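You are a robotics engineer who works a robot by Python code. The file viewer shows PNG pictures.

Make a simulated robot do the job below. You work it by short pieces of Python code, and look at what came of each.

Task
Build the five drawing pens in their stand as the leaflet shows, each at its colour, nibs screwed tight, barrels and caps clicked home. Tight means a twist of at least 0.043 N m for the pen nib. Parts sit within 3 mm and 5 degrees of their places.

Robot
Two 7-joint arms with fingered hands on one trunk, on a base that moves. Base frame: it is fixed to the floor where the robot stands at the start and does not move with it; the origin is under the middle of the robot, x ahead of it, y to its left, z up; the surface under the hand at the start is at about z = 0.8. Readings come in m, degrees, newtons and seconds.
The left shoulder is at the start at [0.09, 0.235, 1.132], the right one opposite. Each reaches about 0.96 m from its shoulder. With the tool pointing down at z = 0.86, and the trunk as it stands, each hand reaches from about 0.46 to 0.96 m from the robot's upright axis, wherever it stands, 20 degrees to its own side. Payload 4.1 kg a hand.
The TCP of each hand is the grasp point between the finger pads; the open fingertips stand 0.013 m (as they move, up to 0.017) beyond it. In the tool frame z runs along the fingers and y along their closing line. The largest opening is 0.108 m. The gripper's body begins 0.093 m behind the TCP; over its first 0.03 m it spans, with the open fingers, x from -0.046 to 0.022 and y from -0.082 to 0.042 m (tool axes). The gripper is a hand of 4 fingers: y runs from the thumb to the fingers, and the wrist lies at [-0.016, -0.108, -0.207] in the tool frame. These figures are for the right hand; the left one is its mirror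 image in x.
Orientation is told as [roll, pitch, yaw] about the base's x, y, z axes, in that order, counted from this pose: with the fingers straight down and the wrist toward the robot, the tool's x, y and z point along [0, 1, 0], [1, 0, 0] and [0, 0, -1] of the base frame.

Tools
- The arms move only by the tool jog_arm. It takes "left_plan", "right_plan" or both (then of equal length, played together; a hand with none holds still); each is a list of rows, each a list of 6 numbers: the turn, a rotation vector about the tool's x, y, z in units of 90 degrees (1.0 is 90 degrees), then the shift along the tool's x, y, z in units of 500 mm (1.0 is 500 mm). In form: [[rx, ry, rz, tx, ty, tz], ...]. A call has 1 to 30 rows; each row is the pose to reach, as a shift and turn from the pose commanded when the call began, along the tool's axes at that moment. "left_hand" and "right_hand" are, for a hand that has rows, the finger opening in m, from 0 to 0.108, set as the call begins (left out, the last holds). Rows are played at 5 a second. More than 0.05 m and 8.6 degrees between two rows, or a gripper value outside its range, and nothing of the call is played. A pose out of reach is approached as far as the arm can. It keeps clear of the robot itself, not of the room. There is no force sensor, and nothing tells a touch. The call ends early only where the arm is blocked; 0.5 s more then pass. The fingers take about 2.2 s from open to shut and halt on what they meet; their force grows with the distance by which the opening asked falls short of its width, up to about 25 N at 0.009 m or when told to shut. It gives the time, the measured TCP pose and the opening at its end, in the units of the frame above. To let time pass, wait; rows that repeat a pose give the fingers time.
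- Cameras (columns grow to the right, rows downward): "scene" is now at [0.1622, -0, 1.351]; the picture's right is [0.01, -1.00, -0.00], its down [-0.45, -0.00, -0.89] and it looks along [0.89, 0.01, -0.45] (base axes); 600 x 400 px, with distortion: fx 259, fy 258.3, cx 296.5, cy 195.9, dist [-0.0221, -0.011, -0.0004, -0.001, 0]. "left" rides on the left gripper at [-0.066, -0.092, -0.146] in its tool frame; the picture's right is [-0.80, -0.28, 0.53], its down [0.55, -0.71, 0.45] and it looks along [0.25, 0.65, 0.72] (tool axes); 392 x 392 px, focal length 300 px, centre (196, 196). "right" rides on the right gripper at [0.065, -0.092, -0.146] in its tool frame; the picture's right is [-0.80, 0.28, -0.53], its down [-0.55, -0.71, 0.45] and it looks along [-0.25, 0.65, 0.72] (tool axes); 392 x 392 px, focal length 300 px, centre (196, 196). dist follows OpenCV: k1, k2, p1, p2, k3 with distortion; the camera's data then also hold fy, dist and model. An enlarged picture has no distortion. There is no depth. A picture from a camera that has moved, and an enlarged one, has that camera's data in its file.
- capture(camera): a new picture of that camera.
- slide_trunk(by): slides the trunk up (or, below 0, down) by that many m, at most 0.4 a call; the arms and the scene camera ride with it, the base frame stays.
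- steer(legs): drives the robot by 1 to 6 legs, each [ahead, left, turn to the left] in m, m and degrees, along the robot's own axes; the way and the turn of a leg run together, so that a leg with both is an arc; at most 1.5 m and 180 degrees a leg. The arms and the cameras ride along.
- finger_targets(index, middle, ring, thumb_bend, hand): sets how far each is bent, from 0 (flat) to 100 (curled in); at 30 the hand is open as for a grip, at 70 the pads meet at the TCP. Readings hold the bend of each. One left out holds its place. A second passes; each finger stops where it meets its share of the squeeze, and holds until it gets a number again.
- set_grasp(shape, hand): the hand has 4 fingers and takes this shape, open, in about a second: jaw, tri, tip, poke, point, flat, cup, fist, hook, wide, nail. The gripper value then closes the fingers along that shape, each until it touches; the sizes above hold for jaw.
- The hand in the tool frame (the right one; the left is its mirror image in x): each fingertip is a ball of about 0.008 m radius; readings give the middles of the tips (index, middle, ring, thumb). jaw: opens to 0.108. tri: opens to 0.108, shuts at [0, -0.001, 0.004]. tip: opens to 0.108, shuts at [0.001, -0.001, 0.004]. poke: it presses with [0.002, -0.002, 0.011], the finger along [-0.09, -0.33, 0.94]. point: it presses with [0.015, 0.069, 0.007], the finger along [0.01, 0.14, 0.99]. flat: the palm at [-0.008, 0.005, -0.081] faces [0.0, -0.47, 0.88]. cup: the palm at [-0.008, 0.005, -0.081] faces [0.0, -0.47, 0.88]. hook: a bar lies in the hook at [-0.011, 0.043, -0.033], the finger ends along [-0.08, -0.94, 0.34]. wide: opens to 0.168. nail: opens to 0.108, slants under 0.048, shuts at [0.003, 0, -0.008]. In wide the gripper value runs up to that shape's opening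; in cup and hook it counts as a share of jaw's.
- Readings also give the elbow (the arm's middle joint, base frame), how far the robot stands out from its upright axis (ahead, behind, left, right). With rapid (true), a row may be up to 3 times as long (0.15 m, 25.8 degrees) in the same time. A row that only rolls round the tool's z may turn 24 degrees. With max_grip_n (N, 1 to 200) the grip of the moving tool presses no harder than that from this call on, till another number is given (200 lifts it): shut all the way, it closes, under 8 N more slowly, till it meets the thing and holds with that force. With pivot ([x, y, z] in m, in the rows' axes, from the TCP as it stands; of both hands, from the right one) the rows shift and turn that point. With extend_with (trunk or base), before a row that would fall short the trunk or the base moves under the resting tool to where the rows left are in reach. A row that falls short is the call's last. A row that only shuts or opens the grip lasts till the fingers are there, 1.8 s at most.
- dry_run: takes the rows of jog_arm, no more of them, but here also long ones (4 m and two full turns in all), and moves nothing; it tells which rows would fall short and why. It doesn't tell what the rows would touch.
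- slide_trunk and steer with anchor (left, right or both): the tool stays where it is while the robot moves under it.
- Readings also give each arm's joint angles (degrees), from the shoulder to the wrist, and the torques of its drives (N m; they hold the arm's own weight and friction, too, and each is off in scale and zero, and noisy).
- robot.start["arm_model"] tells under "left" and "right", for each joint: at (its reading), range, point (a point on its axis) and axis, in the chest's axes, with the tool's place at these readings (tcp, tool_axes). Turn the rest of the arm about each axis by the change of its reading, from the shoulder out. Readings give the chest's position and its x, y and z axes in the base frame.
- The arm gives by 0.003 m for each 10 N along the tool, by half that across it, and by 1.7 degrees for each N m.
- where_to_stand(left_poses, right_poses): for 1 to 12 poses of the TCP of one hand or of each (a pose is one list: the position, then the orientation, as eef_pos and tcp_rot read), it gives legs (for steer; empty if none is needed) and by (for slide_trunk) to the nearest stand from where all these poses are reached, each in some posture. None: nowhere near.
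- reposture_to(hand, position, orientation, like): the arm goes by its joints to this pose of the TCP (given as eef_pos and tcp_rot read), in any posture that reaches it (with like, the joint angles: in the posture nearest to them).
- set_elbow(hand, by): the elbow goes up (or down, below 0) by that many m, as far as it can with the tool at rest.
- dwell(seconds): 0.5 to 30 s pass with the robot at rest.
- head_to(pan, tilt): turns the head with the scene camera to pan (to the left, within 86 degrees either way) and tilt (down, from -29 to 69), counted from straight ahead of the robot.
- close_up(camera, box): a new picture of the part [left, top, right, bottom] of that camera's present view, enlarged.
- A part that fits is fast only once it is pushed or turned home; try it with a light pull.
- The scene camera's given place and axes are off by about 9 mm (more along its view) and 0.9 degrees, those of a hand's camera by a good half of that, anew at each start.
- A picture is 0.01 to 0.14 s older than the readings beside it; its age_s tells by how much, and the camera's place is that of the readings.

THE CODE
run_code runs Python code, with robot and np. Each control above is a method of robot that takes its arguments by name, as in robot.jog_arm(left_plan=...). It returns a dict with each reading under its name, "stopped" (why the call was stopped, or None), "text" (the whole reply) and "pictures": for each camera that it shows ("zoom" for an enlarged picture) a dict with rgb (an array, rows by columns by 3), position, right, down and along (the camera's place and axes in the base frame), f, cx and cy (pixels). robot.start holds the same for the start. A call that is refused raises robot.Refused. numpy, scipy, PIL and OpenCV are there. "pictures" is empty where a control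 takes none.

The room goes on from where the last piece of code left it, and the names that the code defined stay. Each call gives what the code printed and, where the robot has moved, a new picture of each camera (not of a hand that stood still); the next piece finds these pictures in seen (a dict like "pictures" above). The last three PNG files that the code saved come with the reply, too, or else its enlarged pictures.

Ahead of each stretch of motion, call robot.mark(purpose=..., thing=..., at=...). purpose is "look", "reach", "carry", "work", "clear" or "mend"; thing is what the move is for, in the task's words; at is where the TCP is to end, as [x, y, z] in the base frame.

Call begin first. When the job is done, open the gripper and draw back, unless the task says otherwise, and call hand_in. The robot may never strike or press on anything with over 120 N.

Request:
begin()

```text
The code runs in /workdir/runs/start0.
t: 0.0
left_eef_pos: [0.6067, 0.1875, 1.0289]
left_tcp_rot: [0.0, 0.1, 0.1]
left_opening: 0.1075
left_shape: jaw
left_bend: [30.0, 30.0, 30.0, 30.0]
left_fingertips: [[-0.0084, 0.0609, 0.0043], [0.0103, 0.062, 0.004], [0.0285, 0.0623, -0.0007], [0.0072, -0.0607, 0.0013]]
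left_joint angles: [68.8, 62.1, -48.7, 129.7, 60.8, -94.8, 75.9]
left_joint torques: [20.26, 8.06, 7.38, -0.64, -1.35, 0.25, 0.36]
left_elbow: [0.3667, 0.5017, 1.1279]
right_eef_pos: [0.5881, -0.3304, 1.066]
right_tcp_rot: [-0.1, 0.0, 0.0]
right_opening: 0.1079
right_shape: jaw
right_bend: [30.0, 30.0, 30.0, 30.0]
right_fingertips: [[0.0087, 0.0611, 0.0037], [-0.0103, 0.0625, 0.0036], [-0.0281, 0.0619, -0.0002], [-0.0069, -0.0613, 0.0021]]
right_joint angles: [54.2, 74.0, -18.7, 106.4, -108.3, 92.8, -144.1]
right_joint torques: [16.59, 13.11, 10.99, 0.06, 0.33, -0.95, 0.02]
right_elbow: [0.2823, -0.5694, 1.12]
trunk travel left (down, up): [-0.625, 0.315]
robot x, y, heading: [-0.0003, 0.0001, 0.2]
stands out: [0.689, 0.289, 0.576, 0.65]
chest position: [0.0054, -0.0001, 1.1173]
chest axes: [[1.0, 0.0, -0.004], [0.0, 1.0, 0.0006], [0.004, -0.0006, 1.0]]
head pan, tilt: [0.4, 26.7]
at 0 s; pictures: scene, right, left
```

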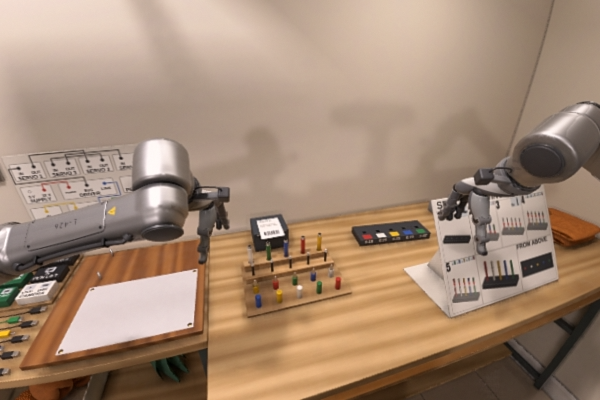

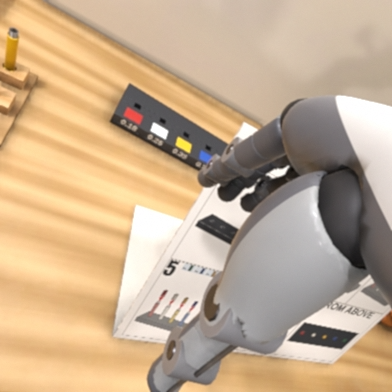

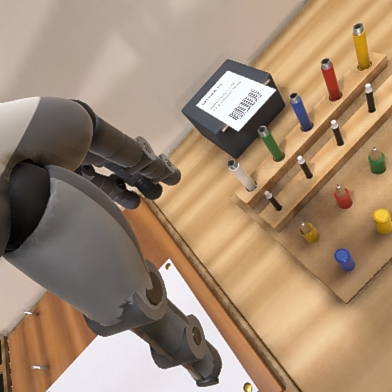

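```python
from PIL import Image
import json
print(robot.start.keys())
print(robot.start['arm_model'])
for k,p in robot.start['pictures'].items():
    print(k,{a:b for a,b in p.items() if a!='rgb'})
r=robot.close_up(camera='scene',box=[420,180,570,330]); print(r['text']); print({a:b for a,b in r['pictures']['zoom'].items() if a!='rgb'}, r['pictures']['zoom']['rgb'].shape)
r=robot.close_up(camera='scene',box=[235,215,365,325])
r=robot.close_up(camera='scene',box=[340,200,440,266])
```

```text
dict_keys(['stopped', 'text', 't', 'left_eef_pos', 'left_tcp_rot', 'left_opening', 'left_shape', 'left_bend', 'left_fingertips', 'left_joint angles', 'left_joint torques', 'left_elbow', 'right_eef_pos', 'right_tcp_rot', 'right_opening', 'right_shape', 'right_bend', 'right_fingertips', 'right_joint angles', 'right_joint torques', 'right_elbow', 'trunk travel left (down, up)', 'robot x, y, heading', 'stands out', 'chest position', 'chest axes', 'head pan, tilt', 'pictures', 'arm_model'])
{'left': {'at': [68.77, 62.11, -48.67, 129.68, 60.8, -94.81, 75.89], 'range': [[-66.0, 170.0], [-23.0, 147.0], [-147.0, 147.0], [2.0, 144.0], [-164.0, 164.0], [-115.0, 115.0], [-172.0, 172.0]], 'point': [[0.0656, 0.1663, 0.0005], [0.0858, 0.2358, 0.0138], [0.1616, 0.322, 0.0099], [0.3617, 0.5031, 0.0086], [0.4074, 0.4065, 0.0355], [0.4896, 0.2055, 0.1221], [0.523, 0.2055, 0.0785]], 'axis': [[0.0012, -0.9555, -0.295], [0.3585, -0.275, 0.8921], [-0.6602, -0.7503, 0.0341], [0.1666, -0.1905, -0.9674], [-0.1421, 0.9663, -0.2148], [-0.7704, -0.2442, -0.5889], [-0.6074, 0.0005, 0.7944]], 'slides': [False, False, False, False, False, False, False], 'tcp': [0.5992, 0.1892, -0.084], 'tool_axes': [[0.0, 1.0, -0.0006], [1.0, 0.0, 0.007], [0.007, -0.0006, -1.0]]}, 'right': {'at': [54.2, 74.02, -18.66, 106.35, -108.27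, 92.79, -144.11], 'range': [[-66.0, 170.0], [-23.0, 147.0], [-147.0, 147.0], [2.0, 144.0], [-164.0, 164.0], [-115.0, 115.0], [-172.0, 172.0]], 'point': [[0.0656, -0.165, 0.0007], [0.0832, -0.236, 0.0094], [0.1342, -0.3387, 0.0029], [0.2774, -0.5674, 0.0048], [0.3625, -0.5294, 0.0638], [0.4697, -0.3451, 0.1595], [0.5031, -0.3451, 0.1158]], 'axis': [[-0.0012, -0.9552, 0.296], [-0.5819, -0.2401, -0.777], [0.444, -0.8943, -0.0562], [-0.4594, -0.281, 0.8426], [0.6132, 0.586, 0.5297], [-0.4663, 0.8098, -0.3562], [0.6071, 0.0001, -0.7946]], 'slides': [False, False, False, False, False, False, False], 'tcp': [0.5793, -0.3289, -0.0468], 'tool_axes': [[-0.0005, 1.0, -0.0003], [1.0, 0.0005, 0.0066], [0.0066, -0.0003, -1.0]]}}
scene {'position': array([ 0.1622, -0.    ,  1.351 ]), 'right': array([ 6.6e-03, -1.0e+00, -6.0e-04]), 'down': array([-0.4527, -0.0025, -0.8917]), 'along': array([ 0.8916,  0.0061, -0.4527]), 'f': 259.0, 'cx': 296.5, 'cy': 195.9, 'fy': 258.3, 'dist': array([-0.0221, -0.011 , -0.0004, -0.001 ,  0.    ]), 'model': 'radial', 'age_s': 0.053}
right {'position': array([ 0.4962, -0.2657,  1.2123]), 'right': array([ 0.2845, -0.7977,  0.5317]), 'down': array([-0.7066, -0.5493, -0.4461]), 'along': array([ 0.6479, -0.2487, -0.72  ]), 'f': 299.6, 'cx': 196.0, 'cy': 196.0, 'age_s': 0.046}
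left {'position': array([0.5166, 0.1216, 1.175 ]), 'right': array([-0.2849, -0.7976, -0.5316]), 'down': array([-0.705 ,  0.5502, -0.4476]), 'along': array([ 0.6494,  0.2473, -0.7191]), 'f': 299.6, 'cx': 196.0, 'cy': 196.0, 'age_s': 0.049}
2.46 times; it has an f, cx and cy of its own
{'position': array([ 0.1622, -0.    ,  1.351 ]), 'right': array([ 6.6e-03, -1.0e+00, -6.0e-04]), 'down': array([-0.4527, -0.0025, -0.8917]), 'along': array([ 0.8916,  0.0061, -0.4527]), 'f': 638.1, 'cx': -214.5, 'cy': 40.7, 'age_s': 0.053} (396, 600, 3)
at 0 s; pictures: 002_zoom.png, 003_zoom.png, 004_zoom.png
```

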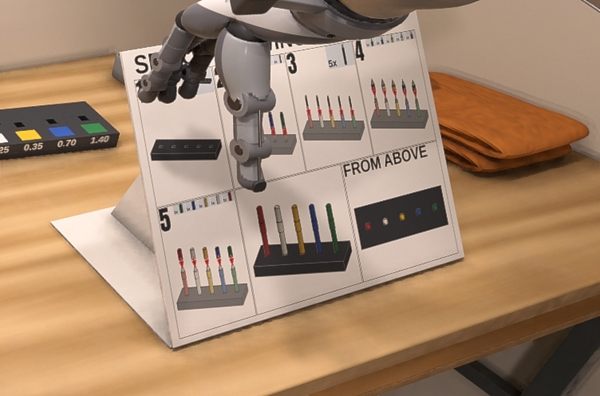

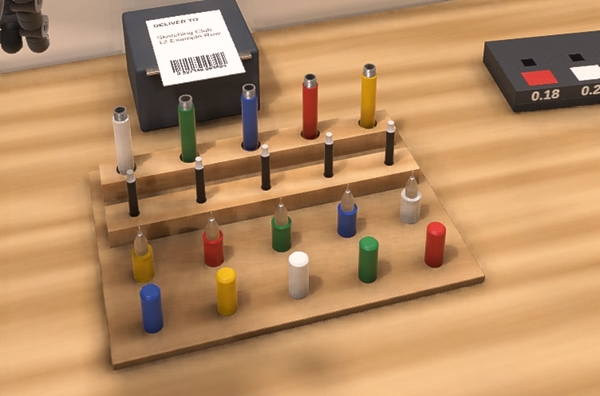

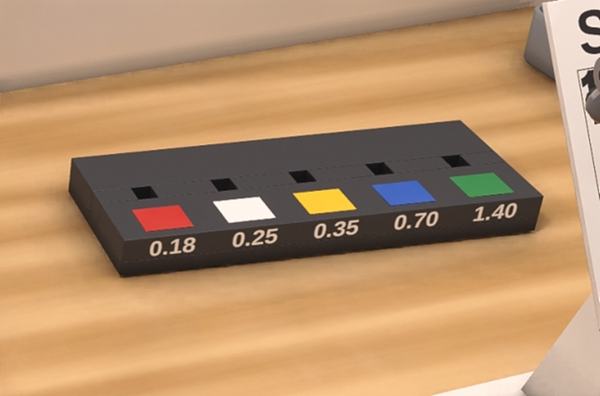

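```python
import os
def cu(cam,box):
    r=robot.close_up(camera=cam,box=box); return r['pictures']['zoom']
a=cu('scene',[480,190,555,240])
b=cu('scene',[440,245,515,320])
c=cu('scene',[430,195,490,255])
```

```text
at 0 s; pictures: 005_zoom.png, 006_zoom.png, 007_zoom.png
```

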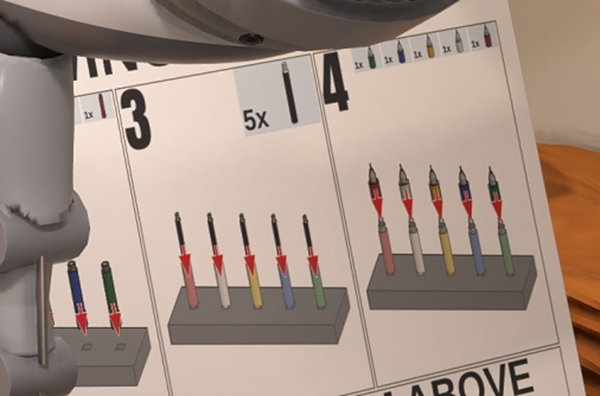

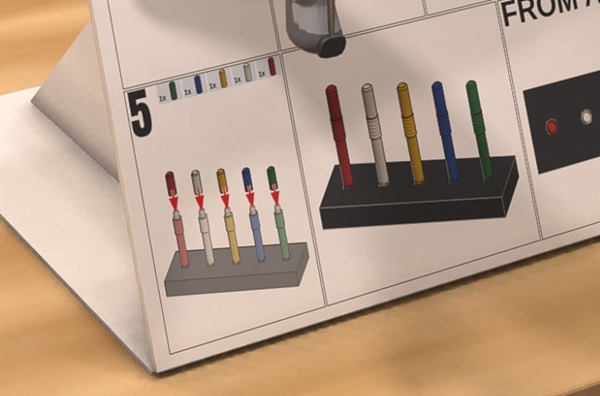

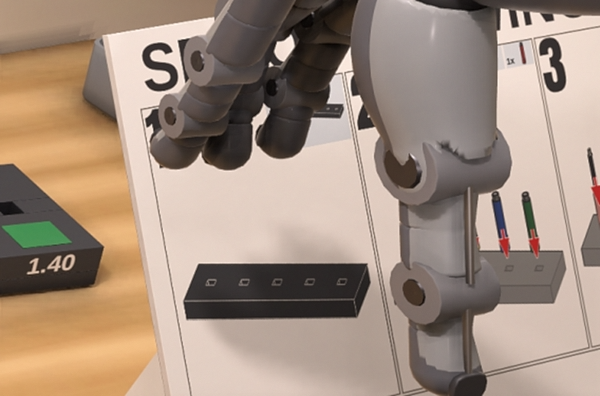

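```python
a=cu('scene',[238,232,304,276])
b=cu('scene',[285,226,351,270])
c=cu('scene',[238,270,310,318])
```

```text
at 0 s; pictures: 008_zoom.png, 009_zoom.png, 010_zoom.png
```

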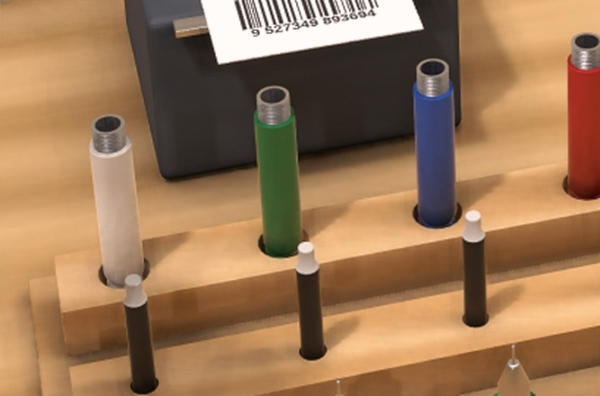

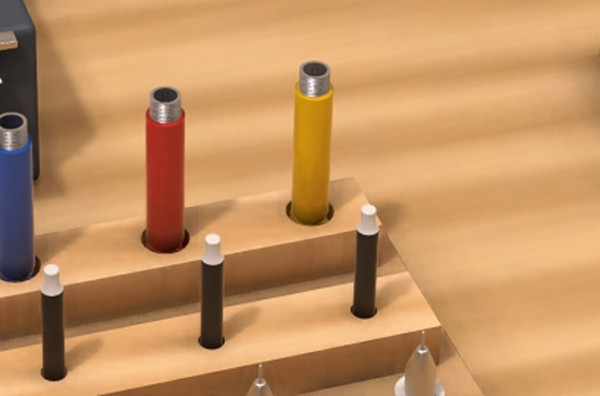

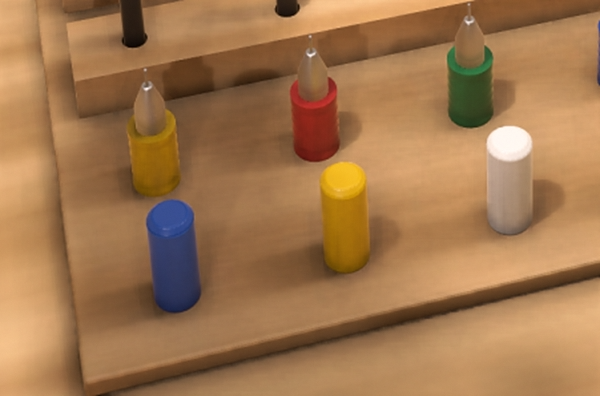

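```python
a=cu('left',[215,110,335,230])
b=cu('left',[290,10,392,130])
c=cu('left',[280,140,392,290])
```

```text
at 0 s; pictures: 011_zoom.png, 012_zoom.png, 013_zoom.png
```

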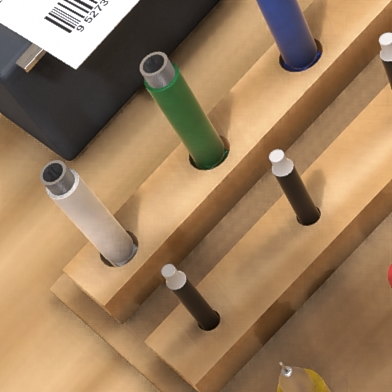

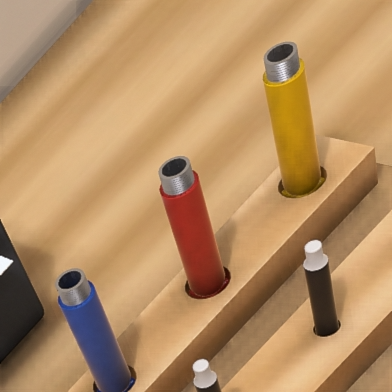

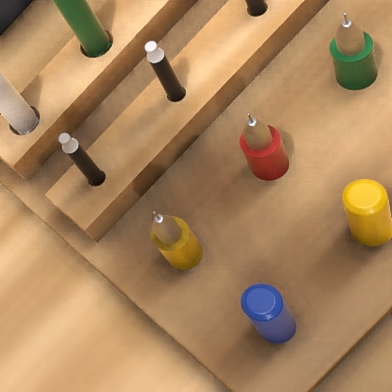

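```python
src = r'''
import numpy as np, cv2, pickle
from PIL import Image, ImageDraw
from scipy.spatial.transform import Rotation as Rot
from scipy.optimize import least_squares
np.set_printoptions(precision=4, suppress=True, linewidth=160)
R0=np.array([[0,1,0],[1,0,0],[0,0,-1.]]).T
def rpy2R(rpy): return Rot.from_euler('xyz',rpy,degrees=True).as_matrix()@R0
def R2rpy(R): return Rot.from_matrix(R@R0.T).as_euler('xyz',degrees=True)
def camR(p):
    M=np.array([p['right'],p['down'],p['along']]).T
    u,s,vt=np.linalg.svd(M); return u@vt
def mosaic(robot,cam,box,zoom=6):
    W,H=(600,400) if cam=='scene' else (392,392)
    tw,th=W/zoom,H/zoom
    l,t,r,b=box
    nx=max(1,int(np.ceil((r-l-tw)/(tw*0.9)))+1); ny=max(1,int(np.ceil((b-t-th)/(th*0.9)))+1)
    xs=np.linspace(l,max(l,r-tw),nx); ys=np.linspace(t,max(t,b-th),ny)
    tiles=[]
    for y in ys:
        for x in xs:
            x0=int(min(max(round(x),0),W-np.ceil(tw))); y0=int(min(max(round(y),0),H-np.ceil(th)))
            tiles.append(robot.close_up(camera=cam,box=[x0,y0,x0+int(np.ceil(tw)),y0+int(np.ceil(th))])['pictures']['zoom'])
    f=tiles[0]['f']
    ext=np.array([[(-p['cx'])/p['f'],(-p['cy'])/p['f'],(p['rgb'].shape[1]-p['cx'])/p['f'],(p['rgb'].shape[0]-p['cy'])/p['f']] for p in tiles])
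    cx=-ext[:,0].min()*f; cy=-ext[:,1].min()*f
    w=int(round(ext[:,2].max()*f+cx)); h=int(round(ext[:,3].max()*f+cy))
    out=np.zeros((h,w,3),np.uint8)
    for p in tiles:
        s=f/p['f']; A=np.array([[s,0,cx-s*p['cx']],[0,s,cy-s*p['cy']]])
        im=cv2.warpAffine(p['rgb'],A,(w,h),flags=cv2.INTER_LINEAR)
        m=cv2.warpAffine(np.full(p['rgb'].shape[:2],255,np.uint8),A,(w,h),flags=cv2.INTER_LINEAR)==255
        out[m]=im[m]
    q={k:tiles[0][k] for k in ('position','right','down','along')}; q.update(f=f,cx=cx,cy=cy,rgb=out,cam=cam)
    return q
def save(p,name):
    Image.fromarray(p['rgb'] if isinstance(p,dict) else p).save(name)
def ray(p,uv):
    d=np.array([(uv[0]-p['cx'])/p['f'],(uv[1]-p['cy'])/p['f'],1.]); d=camR(p)@d
    return np.array(p['position'],float),d/np.linalg.norm(d)
def proj(p,X):
    c=(np.asarray(X)-p['position'])@camR(p)
    return np.stack([p['cx']+p['f']*c[...,0]/c[...,2],p['cy']+p['f']*c[...,1]/c[...,2]],-1)
def onz(p,uv,z):
    o,d=ray(p,uv); return o+d*(z-o[2])/d[2]
def tri(obs):
    A=np.zeros((3,3));b=np.zeros(3);rs=[ray(p,uv) for p,uv in obs]
    for o,d in rs:
        M=np.eye(3)-np.outer(d,d);A+=M;b+=M@o
    X=np.linalg.solve(A,b)
    return X,[np.linalg.norm(np.cross(X-o,d)) for o,d in rs]
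'''
open('h.py','w').write(src); exec(src)
S0=mosaic(robot,'scene',[235,215,440,325]); print(S0['rgb'].shape,S0['f'])
L0=mosaic(robot,'left',[205,10,392,310]); print(L0['rgb'].shape,L0['f'])
R0p=mosaic(robot,'right',[0,10,260,200]); print(R0p['rgb'].shape)
save(S0,'S0.png');save(L0,'L0.png');save(R0p,'R0.png')
```

```text
(661, 1236, 3) 1519.3
(1788, 1111, 3) 1779.2
(1134, 1550, 3)
at 0 s; pictures: S0.png, L0.png, R0.png
```

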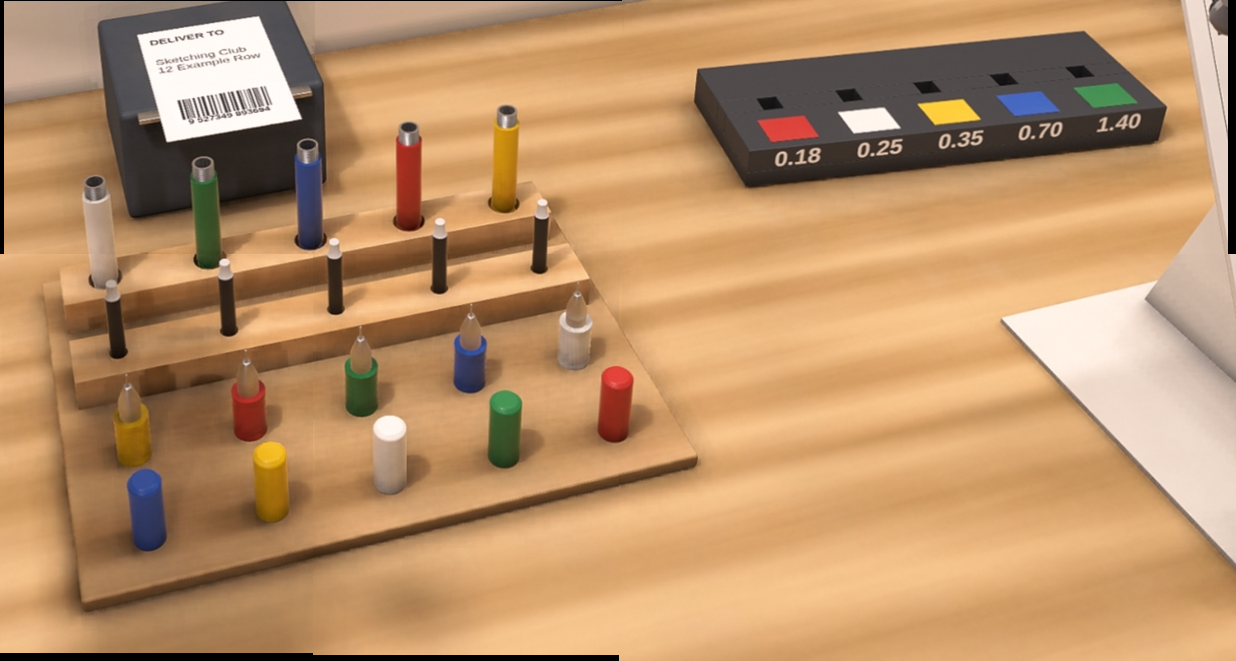

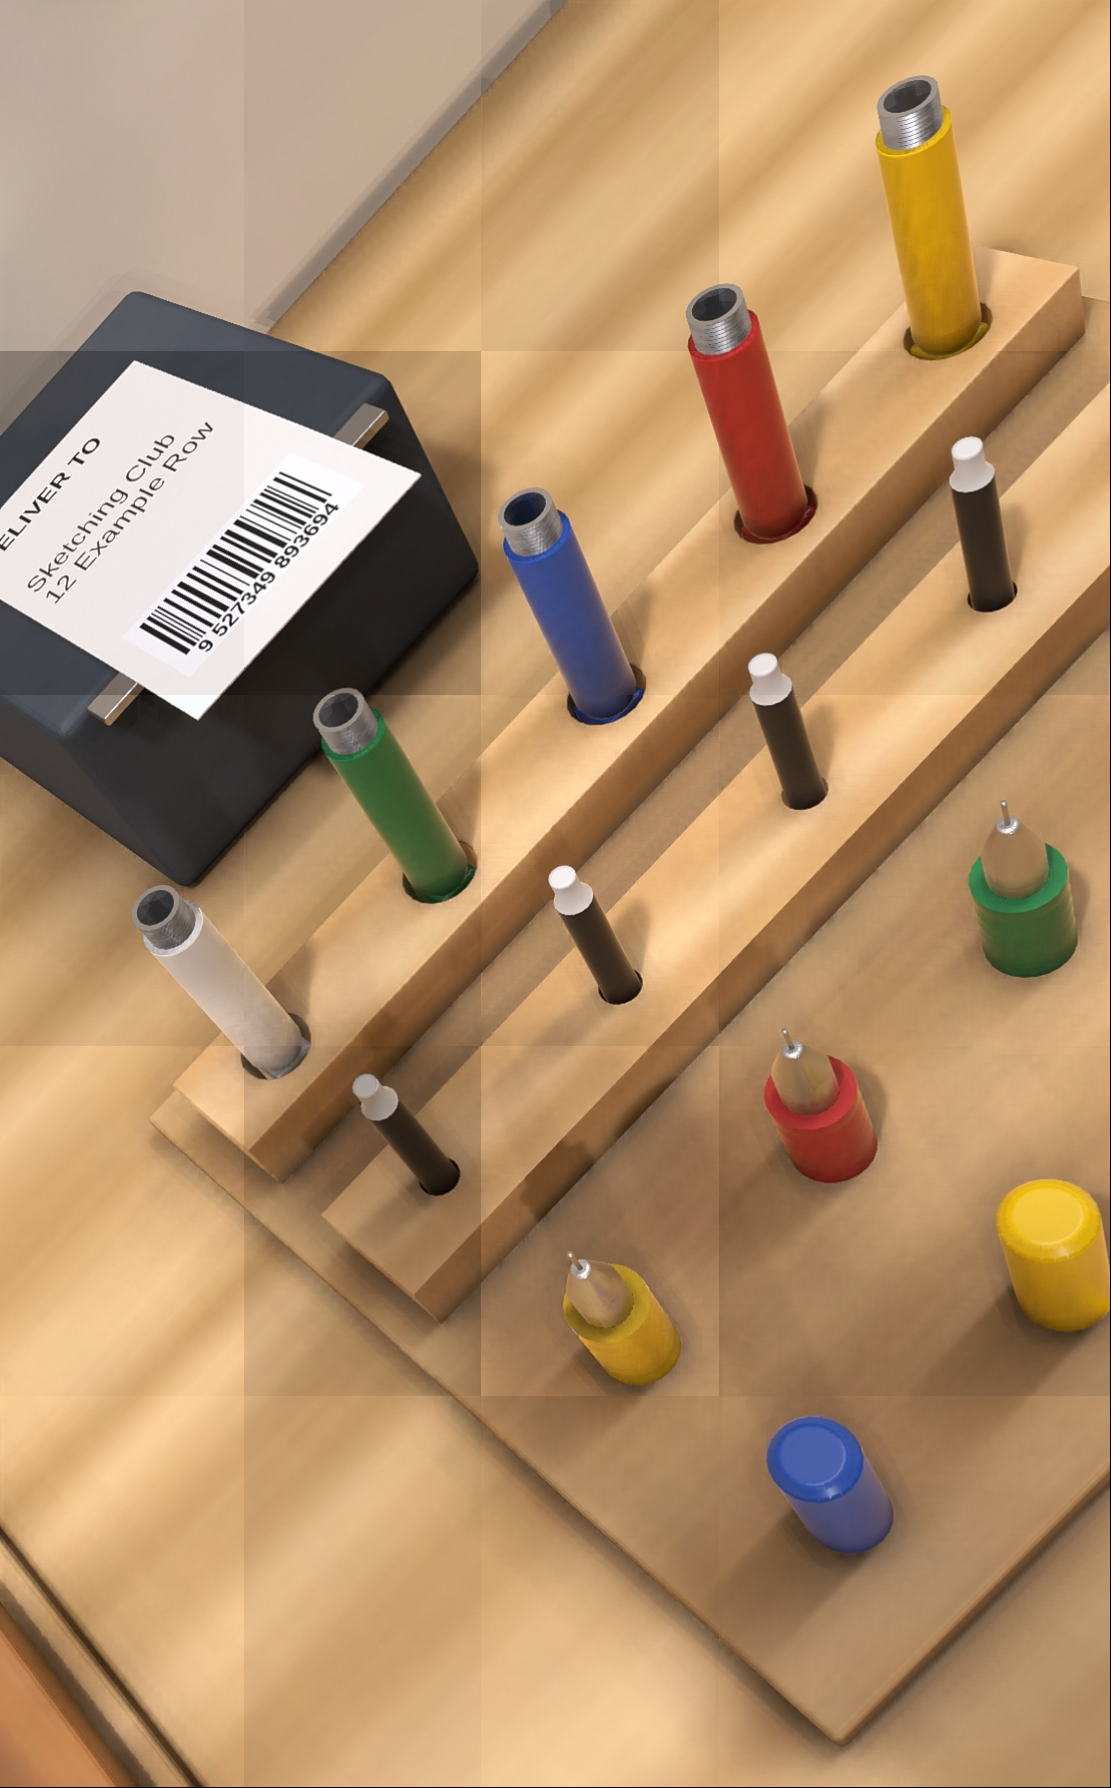

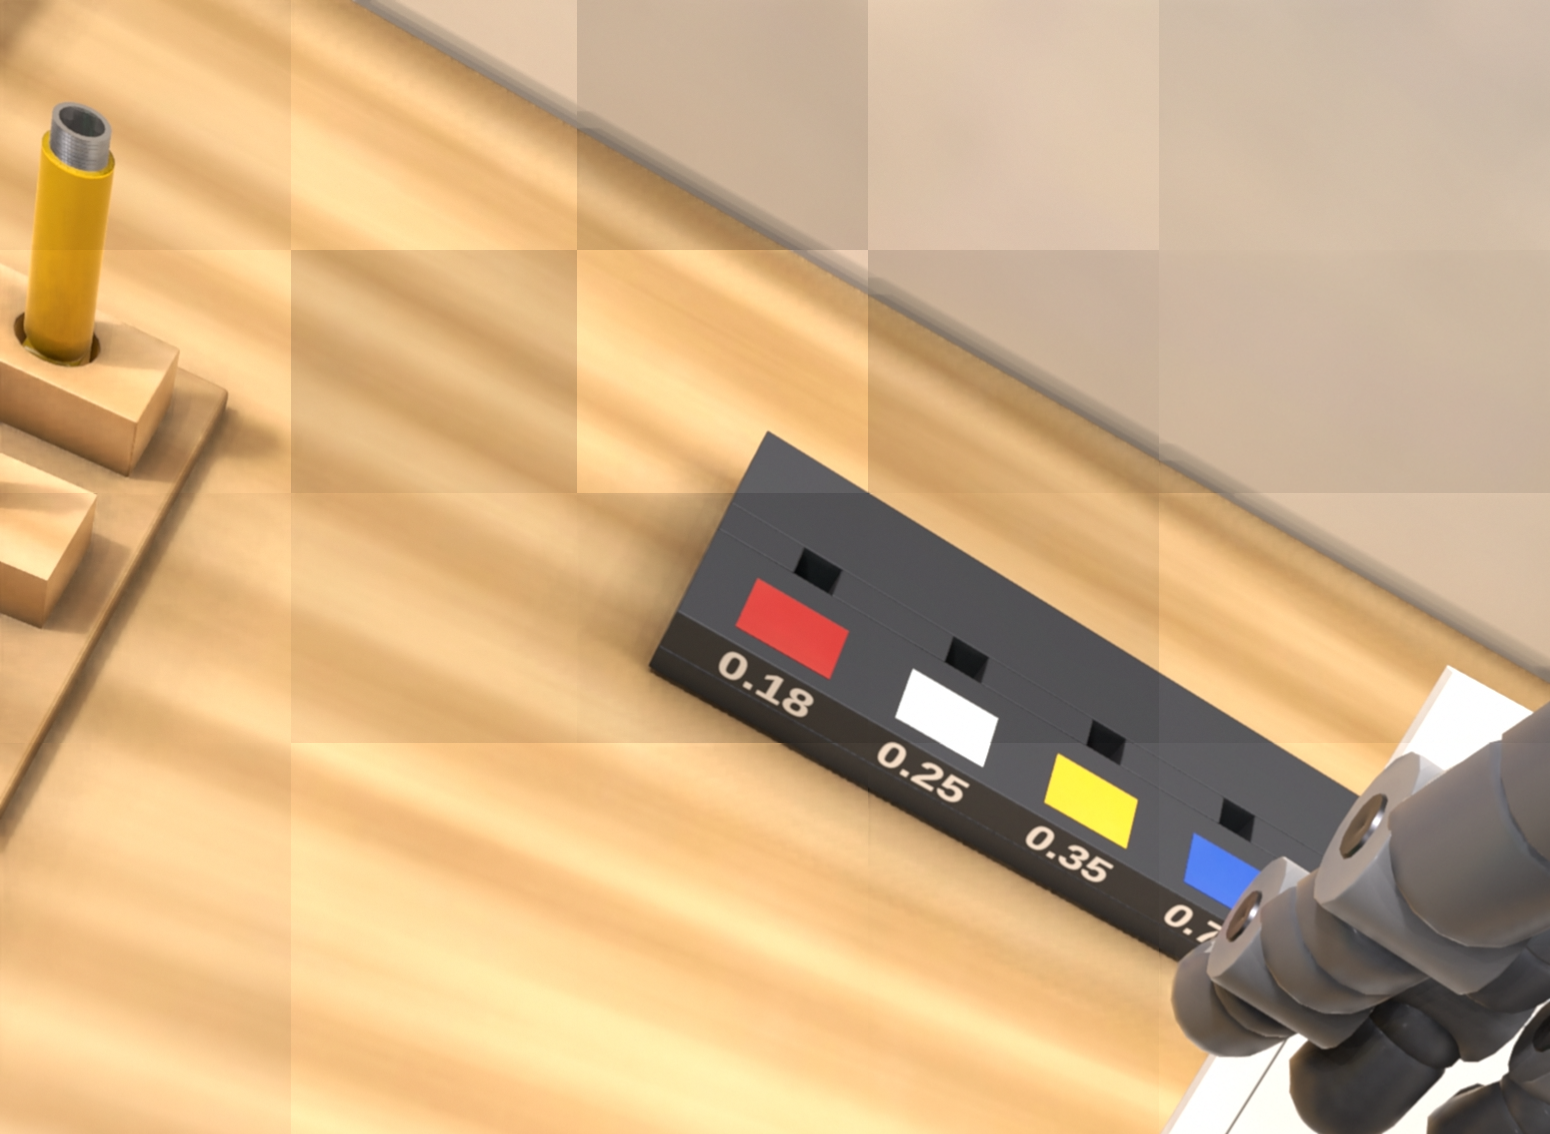

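```python
feat={
'bW':[(S0,(94.5,182)),(L0,(157,908))],
'bG':[(S0,(203,163)),(L0,(338,710))],
'bB':[(S0,(307,145)),(L0,(526,510))],
'bR':[(S0,(408,128)),(L0,(716,305))],
'bY':[(S0,(507,111)),(L0,(907,96)),(R0p,(81,121))],
'c1':[(S0,(111,285)),(L0,(366,1085))],
'c2':[(S0,(224,263)),(L0,(563,877))],
'c3':[(S0,(334,242)),(L0,(764,664))],
'c4':[(S0,(440,222)),(L0,(967,447))],
'nY':[(S0,(127,373)),(L0,(569,1253))],
'nR':[(S0,(246,349)),(L0,(785,1030))],
'nG':[(S0,(360,326)),(L0,(1004,802))],
'kB':[(S0,(145,480)),(L0,(812,1452))],
'kY':[(S0,(269,453)),(L0,(1049,1214))],
'plateFL':[(S0,(83,603)),(L0,(843,1742))],
'rail1':[(S0,(62,305)),(L0,(249,1147))],
'hR':[(S0,(769,103)),(R0p,(818,571))],
'hW':[(S0,(849,95)),(R0p,(967,659))],
'hY':[(S0,(927,87)),(R0p,(1106,741))],
'hB':[(S0,(1003,79)),(R0p,(1237,820))],
'sBL':[(S0,(698,69)),(R0p,(768,431))],
'sFL':[(S0,(748,152)),(R0p,(679,611))],
'sFLb':[(S0,(745,186)),(R0p,(649,665))],
}
for k,v in feat.items():
    X,e=tri(v); print(k,X,np.round(np.array(e)*1000,1))
print(tri([(L0,(907,96)),(R0p,(81,121))]))
```

```text
bW [0.8843 0.1695 0.7875] [1. 1.]
bG [0.8795 0.0997 0.8104] [4.5 4.5]
bB [0.8665 0.0373 0.8375] [7.8 7.8]
bR [ 0.8634 -0.0193  0.8548] [10. 10.]
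bY [ 0.8315 -0.0597  0.8966] [17.4 11.   7.2]
c1 [0.7822 0.1436 0.7988] [2.1 2.1]
c2 [0.7917 0.0805 0.8092] [2.4 2.4]
c3 [0.7968 0.0205 0.8232] [5.6 5.6]
c4 [ 0.8031 -0.0359  0.8349] [8. 8.]
nY [0.709  0.1244 0.8085] [3. 3.]
nR [0.7238 0.0644 0.8123] [0.8 0.8]
nG [0.7349 0.0066 0.8206] [4.1 4.1]
kB [0.6474 0.1073 0.8053] [2.9 2.9]
kY [0.6628 0.0494 0.8079] [0.6 0.6]
plateFL [0.6059 0.132  0.7771] [4.6 4.6]
rail1 [0.8223 0.1833 0.7481] [3.5 3.5]
hR [ 0.9245 -0.2305  0.8311] [11.1 11.1]
hW [ 0.937  -0.282   0.8281] [10.9 10.9]
hY [ 0.9516 -0.3345  0.8236] [10.6 10.6]
hB [ 0.9716 -0.39    0.8151] [9.8 9.8]
sBL [ 0.9551 -0.1936  0.8365] [12.3 12.3]
sFL [ 0.8784 -0.2078  0.8286] [10.7 10.7]
sFLb [ 0.8766 -0.2079  0.8055] [10.7 10.7]
(array([ 0.8345, -0.0553,  0.9044]), [np.float64(0.002680316115435608), np.float64(0.0026803161154357706)])
at 0 s; pictures: none, as the robot has not moved
```

```python
st=robot.start
def tipsW(r,h):
    R=rpy2R(r[h+'_tcp_rot']); return np.array(r[h+'_eef_pos'])+np.array(r[h+'_fingertips'])@R.T
SL=mosaic(robot,'scene',[170,195,260,265]); SR=mosaic(robot,'scene',[425,190,520,258])
def draw(p,X,rad=None,name=None,scale=1,col=(0,255,0)):
    im=p['rgb'].copy()
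    if scale!=1: im=cv2.resize(im,None,fx=scale,fy=scale,interpolation=cv2.INTER_CUBIC)
    for x in np.atleast_2d(X):
        uv=(proj(p,x)+0.5)*scale-0.5; d=np.linalg.norm(x-p['position'])
        c=tuple(int(round(v*16)) for v in uv)
        if rad: cv2.circle(im,c,int(rad/d*p['f']*16*scale),col,1,cv2.LINE_AA,4)
        cv2.circle(im,c,16,col,1,cv2.LINE_AA,4)
    if name: save(im,name)
    return im
draw(SL,tipsW(st,'left'),0.008,'a.png',2);draw(SR,tipsW(st,'right'),0.008,'b.png',2)
RF=mosaic(robot,'right',[130,130,330,392],zoom=3)
draw(RF,tipsW(st,'right'),0.008,'c.png');
```

```text
at 0 s; pictures: a.png, b.png, c.png
```

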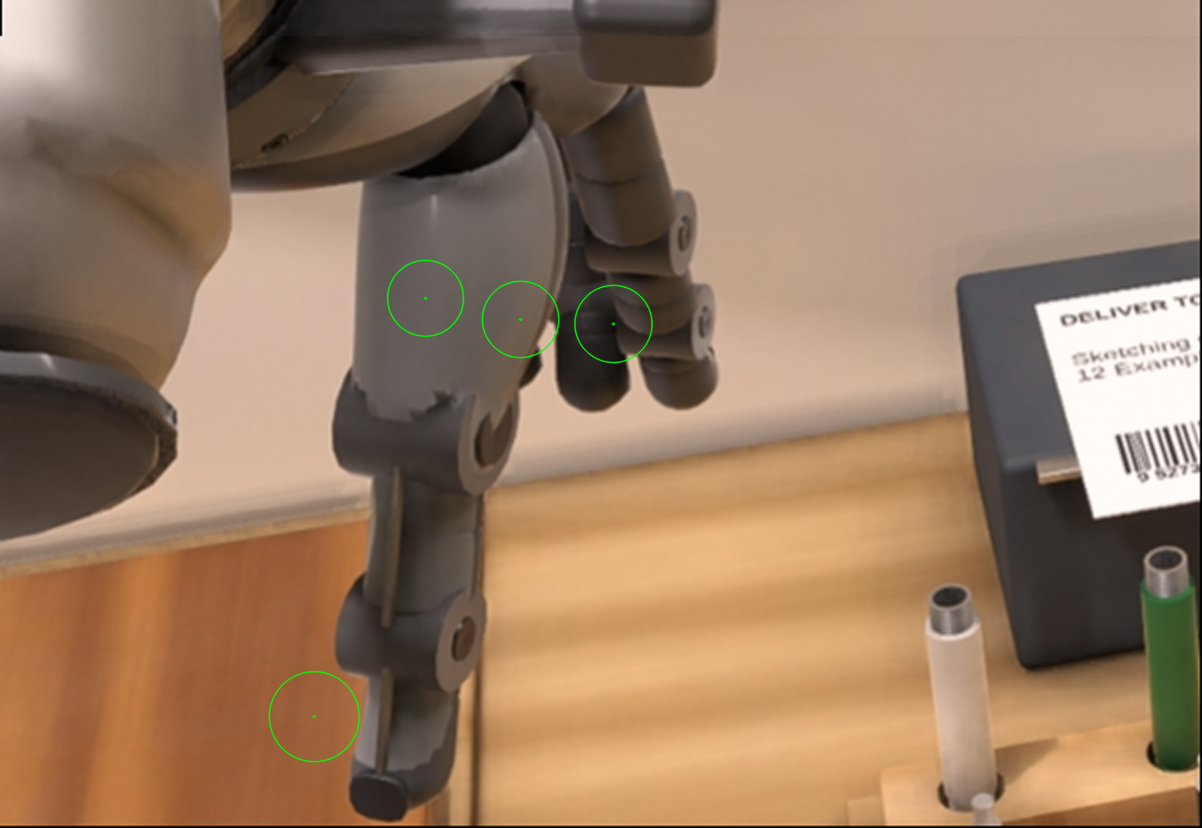

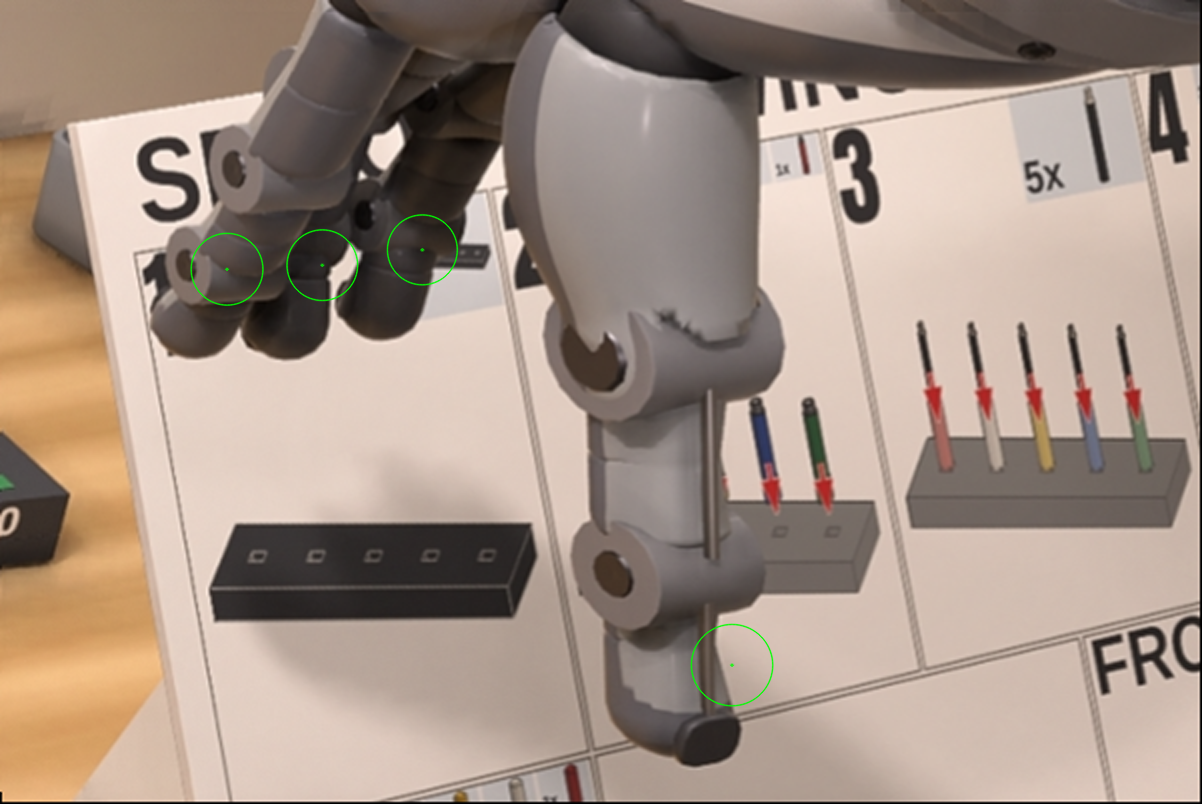

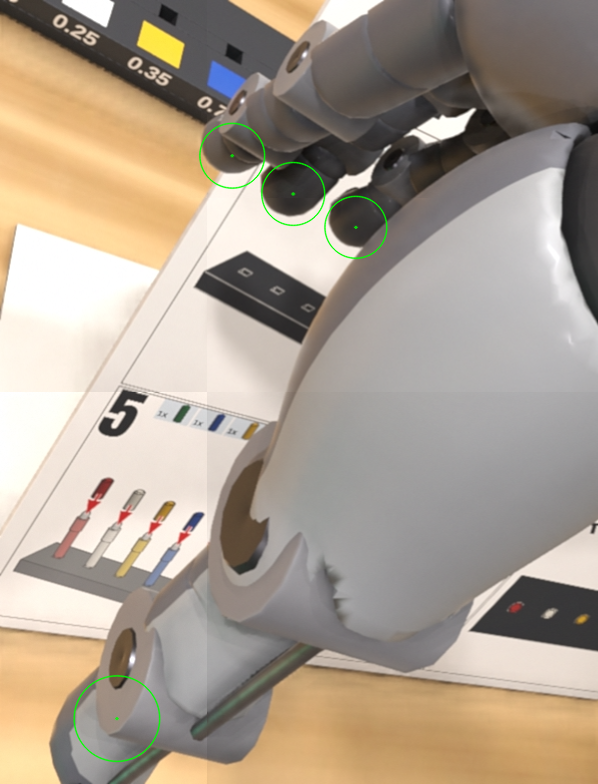

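```python
src2=r'''
def corr(p,e):
    # e: 6-vector in camera axes (rot rad, trans m)
    Rc=camR(p); Rn=Rc@Rot.from_rotvec(e[:3]).as_matrix(); q=dict(p)
    q['position']=np.array(p['position'])+Rc@e[3:]; q['right'],q['down'],q['along']=Rn.T
    return q
'''
open('h.py','a').write(src2); exec(src2)
RF['cam']='right'
# extra observations
S_only={'kW':(389,427),'kG':(505,401),'kR':(617,377),'nB':(471,303),'nW':(577,283),'c5':(542,203),'hG':(1079,72)}
tl=tipsW(st,'left');trr=tipsW(st,'right')
known=[(SL,np.array((680,372))/2,tl[0]),(SL,np.array((592,374))/2,tl[1]),(SL,np.array((402,770))/2,tl[3]),
       (SR,np.array((192,320))/2,trr[0]),(SR,np.array((288,321))/2,trr[1]),(SR,np.array((381,302))/2,trr[2]),(SR,np.array((655,712))/2,trr[3])]
rows={'b':['bW','bG','bB','bR','bY'],'c':['c1','c2','c3','c4','c5'],'n':['nY','nR','nG','nB','nW'],'k':['kB','kY','kW','kG','kR'],'h':['hR','hW','hY','hB','hG']}
obs={k:list(v) for k,v in feat.items()}
for k,v in S_only.items(): obs[k]=[(S0,v)]
names=list(obs)
X0=np.array([tri(obs[k])[0] if len(obs[k])>1 else onz(S0,obs[k][0][1],0.83) for k in names])
ci={'scene':0,'left':1,'right':2}
def res(x):
    E=x[:18].reshape(3,6); P=dict(zip(names,x[18:].reshape(-1,3))); r=[]
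    cache={}
    def C(p):
        if id(p) not in cache: cache[id(p)]=corr(p,E[ci[p['cam']]])
        return cache[id(p)]
    for k in names:
        for p,uv in obs[k]: r+=list((proj(C(p),P[k])-uv)/1.5)
    for p,uv,X in known: r+=list((proj(C(p),X)-uv)/4)
    for row in rows.values():
        Q=np.array([P[k] for k in row]); r+=list((Q[:,2]-Q[:,2].mean())/0.0002)
        r+=list((np.diff(Q[:,:2],2,axis=0)/0.001).ravel())
    r+=[(P['sBL'][2]-P['hR'][2])/0.0002,(P['sFL'][2]-P['hR'][2])/0.0002]
    r+=list(E[0]/[0.012,0.012,0.012,0.007,0.007,0.015])+list(E[1]/[0.006,0.006,0.006,0.004,0.004,0.006])+list(E[2]/[0.006,0.006,0.006,0.004,0.004,0.006])
    return np.array(r)
s=least_squares(res,np.r_[np.zeros(18),X0.ravel()],x_scale=0.001)
E0=s.x[:18].reshape(3,6); P0=dict(zip(names,s.x[18:].reshape(-1,3)))
print(s.cost,len(s.fun)); print(np.degrees(E0[:,:3]),E0[:,3:])
for k in names: print(k,P0[k])
sc=robot.start['pictures']['scene']
def undist(p,uv):
    K=np.array([[p['f'],0,p['cx']],[0,p['fy'],p['cy']],[0,0,1]])
    return cv2.undistortPoints(np.array([[uv]],float),K,np.array(p['dist']),P=np.array([[p['f'],0,p['cx']],[0,p['f'],p['cy']],[0,0,1]]))[0,0]
scc=corr(sc,E0[0])
for n,uv in dict(edge1=(335,396),edge2=(598,290),leafFL=(451,318),leafFR=(558,280),leafBL=(404,269),wall1=(230,236),wall2=(420,201),deskL=(208,360)).items(): print(n,onz(scc,undist(sc,uv),0.8))
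```

```text
18.019275849425 197
[[ 0.6236 -0.4547  0.2007]
 [-0.361   0.1354  0.4423]
 [-0.294   0.1798 -0.3522]] [[-0.001  -0.0075 -0.0253]
 [ 0.0076  0.0046 -0.0001]
 [-0.0002  0.0041  0.0074]]
bW [0.7695 0.1531 0.892 ]
bG [0.7856 0.0997 0.892 ]
bB [0.8013 0.0459 0.892 ]
bR [ 0.8172 -0.0079  0.892 ]
bY [ 0.8335 -0.0616  0.892 ]
c1 [0.7173 0.1376 0.8706]
c2 [0.7331 0.0839 0.8706]
c3 [0.749  0.0301 0.8706]
c4 [ 0.7651 -0.0236  0.8706]
nY [0.6688 0.1236 0.8602]
nR [0.6844 0.07   0.8602]
nG [0.7002 0.0164 0.8602]
kB [0.6218 0.1091 0.8444]
kY [0.6372 0.0554 0.8445]
plateFL [0.5875 0.1329 0.809 ]
rail1 [0.7488 0.1705 0.8298]
hR [ 0.9341 -0.2336  0.8281]
hW [ 0.9429 -0.2852  0.8281]
hY [ 0.9518 -0.3367  0.8281]
hB [ 0.9605 -0.3883  0.8281]
sBL [ 0.9731 -0.1959  0.8281]
sFL [ 0.8843 -0.2109  0.828 ]
sFLb [ 0.8842 -0.2108  0.8029]
kW [0.6526 0.0022 0.8444]
kG [ 0.6683 -0.0512  0.8445]
kR [ 0.6839 -0.1048  0.8444]
nB [ 0.7159 -0.0371  0.8602]
nW [ 0.7314 -0.0905  0.8602]
c5 [ 0.781  -0.0772  0.8706]
hG [ 0.9694 -0.4397  0.8281]
edge1 [ 0.4136 -0.0669  0.8   ]
edge2 [ 0.6636 -0.8789  0.8   ]
leafFL [ 0.5897 -0.3835  0.8   ]
leafFR [ 0.7125 -0.7852  0.8   ]
leafBL [ 0.7718 -0.3268  0.8   ]
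wall1 [0.9513 0.2669 0.8   ]
wall2 [ 1.2382 -0.5705  0.8   ]
deskL [0.4819 0.2026 0.8   ]
at 0 s; pictures: none, as the robot has not moved
```

```python
S0c=corr(S0,E0[0]);L0c=corr(L0,E0[1]);R0c=corr(R0p,E0[2])
H=np.array([onz(R0c,uv,0.828) for uv in [(806,548),(841,567),(831,594),(794,572)]]);print(H,np.linalg.norm(H-np.roll(H,1,0),axis=1))
print('leaf top',tri([(corr(SR,E0[0]),(35,62)),(R0c,(1448,666))]))
def crop(p,c,w,h,s):
    A=np.array([[s,0,-(c[0]-w/2)*s],[0,s,-(c[1]-h/2)*s]],float)
    q=dict(p); q['rgb']=cv2.warpAffine(p['rgb'],A,(int(w*s),int(h*s)),flags=cv2.INTER_CUBIC); q['f']=p['f']*s; q['cx']=p['cx']*s+A[0,2]; q['cy']=p['cy']*s+A[1,2]
    return q
def topview(p,X,half,res=0.0001):
    n=int(2*half/res); g=(np.arange(n)-n/2+0.5)*res
    W=np.stack(np.broadcast_arrays(X[0]-g[:,None],X[1]-g[None,:],X[2]),-1)
    uv=proj(p,W).astype(np.float32); return cv2.remap(p['rgb'],uv[...,0],uv[...,1],cv2.INTER_CUBIC)
ims=[crop(L0c,c,130,130,3)['rgb'] for c in [(275,1045),(440,872),(606,695),(776,513),(948,330)]]+[crop(R0c,(65,338),130,130,3)['rgb']]
g=np.vstack([np.hstack(ims[:3]),np.hstack(ims[3:])]); g=(255*(g/255.)**0.7).astype(np.uint8); save(g,'a.png')
ims=[topview(L0c,P0[k],0.012,0.00008) for k in ['bW','bG','bB','bR','bY']]
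save(np.hstack(ims),'b.png')
for k,uv in dict(bW=(275,1045),bB=(606,695),bY=(948,330)).items(): print(k,onz(L0c,uv,0.83))
```

```text
[[ 0.9393 -0.2267  0.828 ]
 [ 0.9421 -0.2382  0.828 ]
 [ 0.9292 -0.2407  0.828 ]
 [ 0.9272 -0.2284  0.828 ]] [0.0123 0.0118 0.0131 0.0125]
leaf top (array([ 0.7323, -0.3354,  1.0636]), [np.float64(0.0009359214242648394), np.float64(0.0009359214242651032)])
bW [0.7691 0.1532 0.83  ]
bB [0.8001 0.0464 0.83  ]
bY [ 0.832 -0.061  0.83 ]
at 0 s; pictures: a.png, b.png
```

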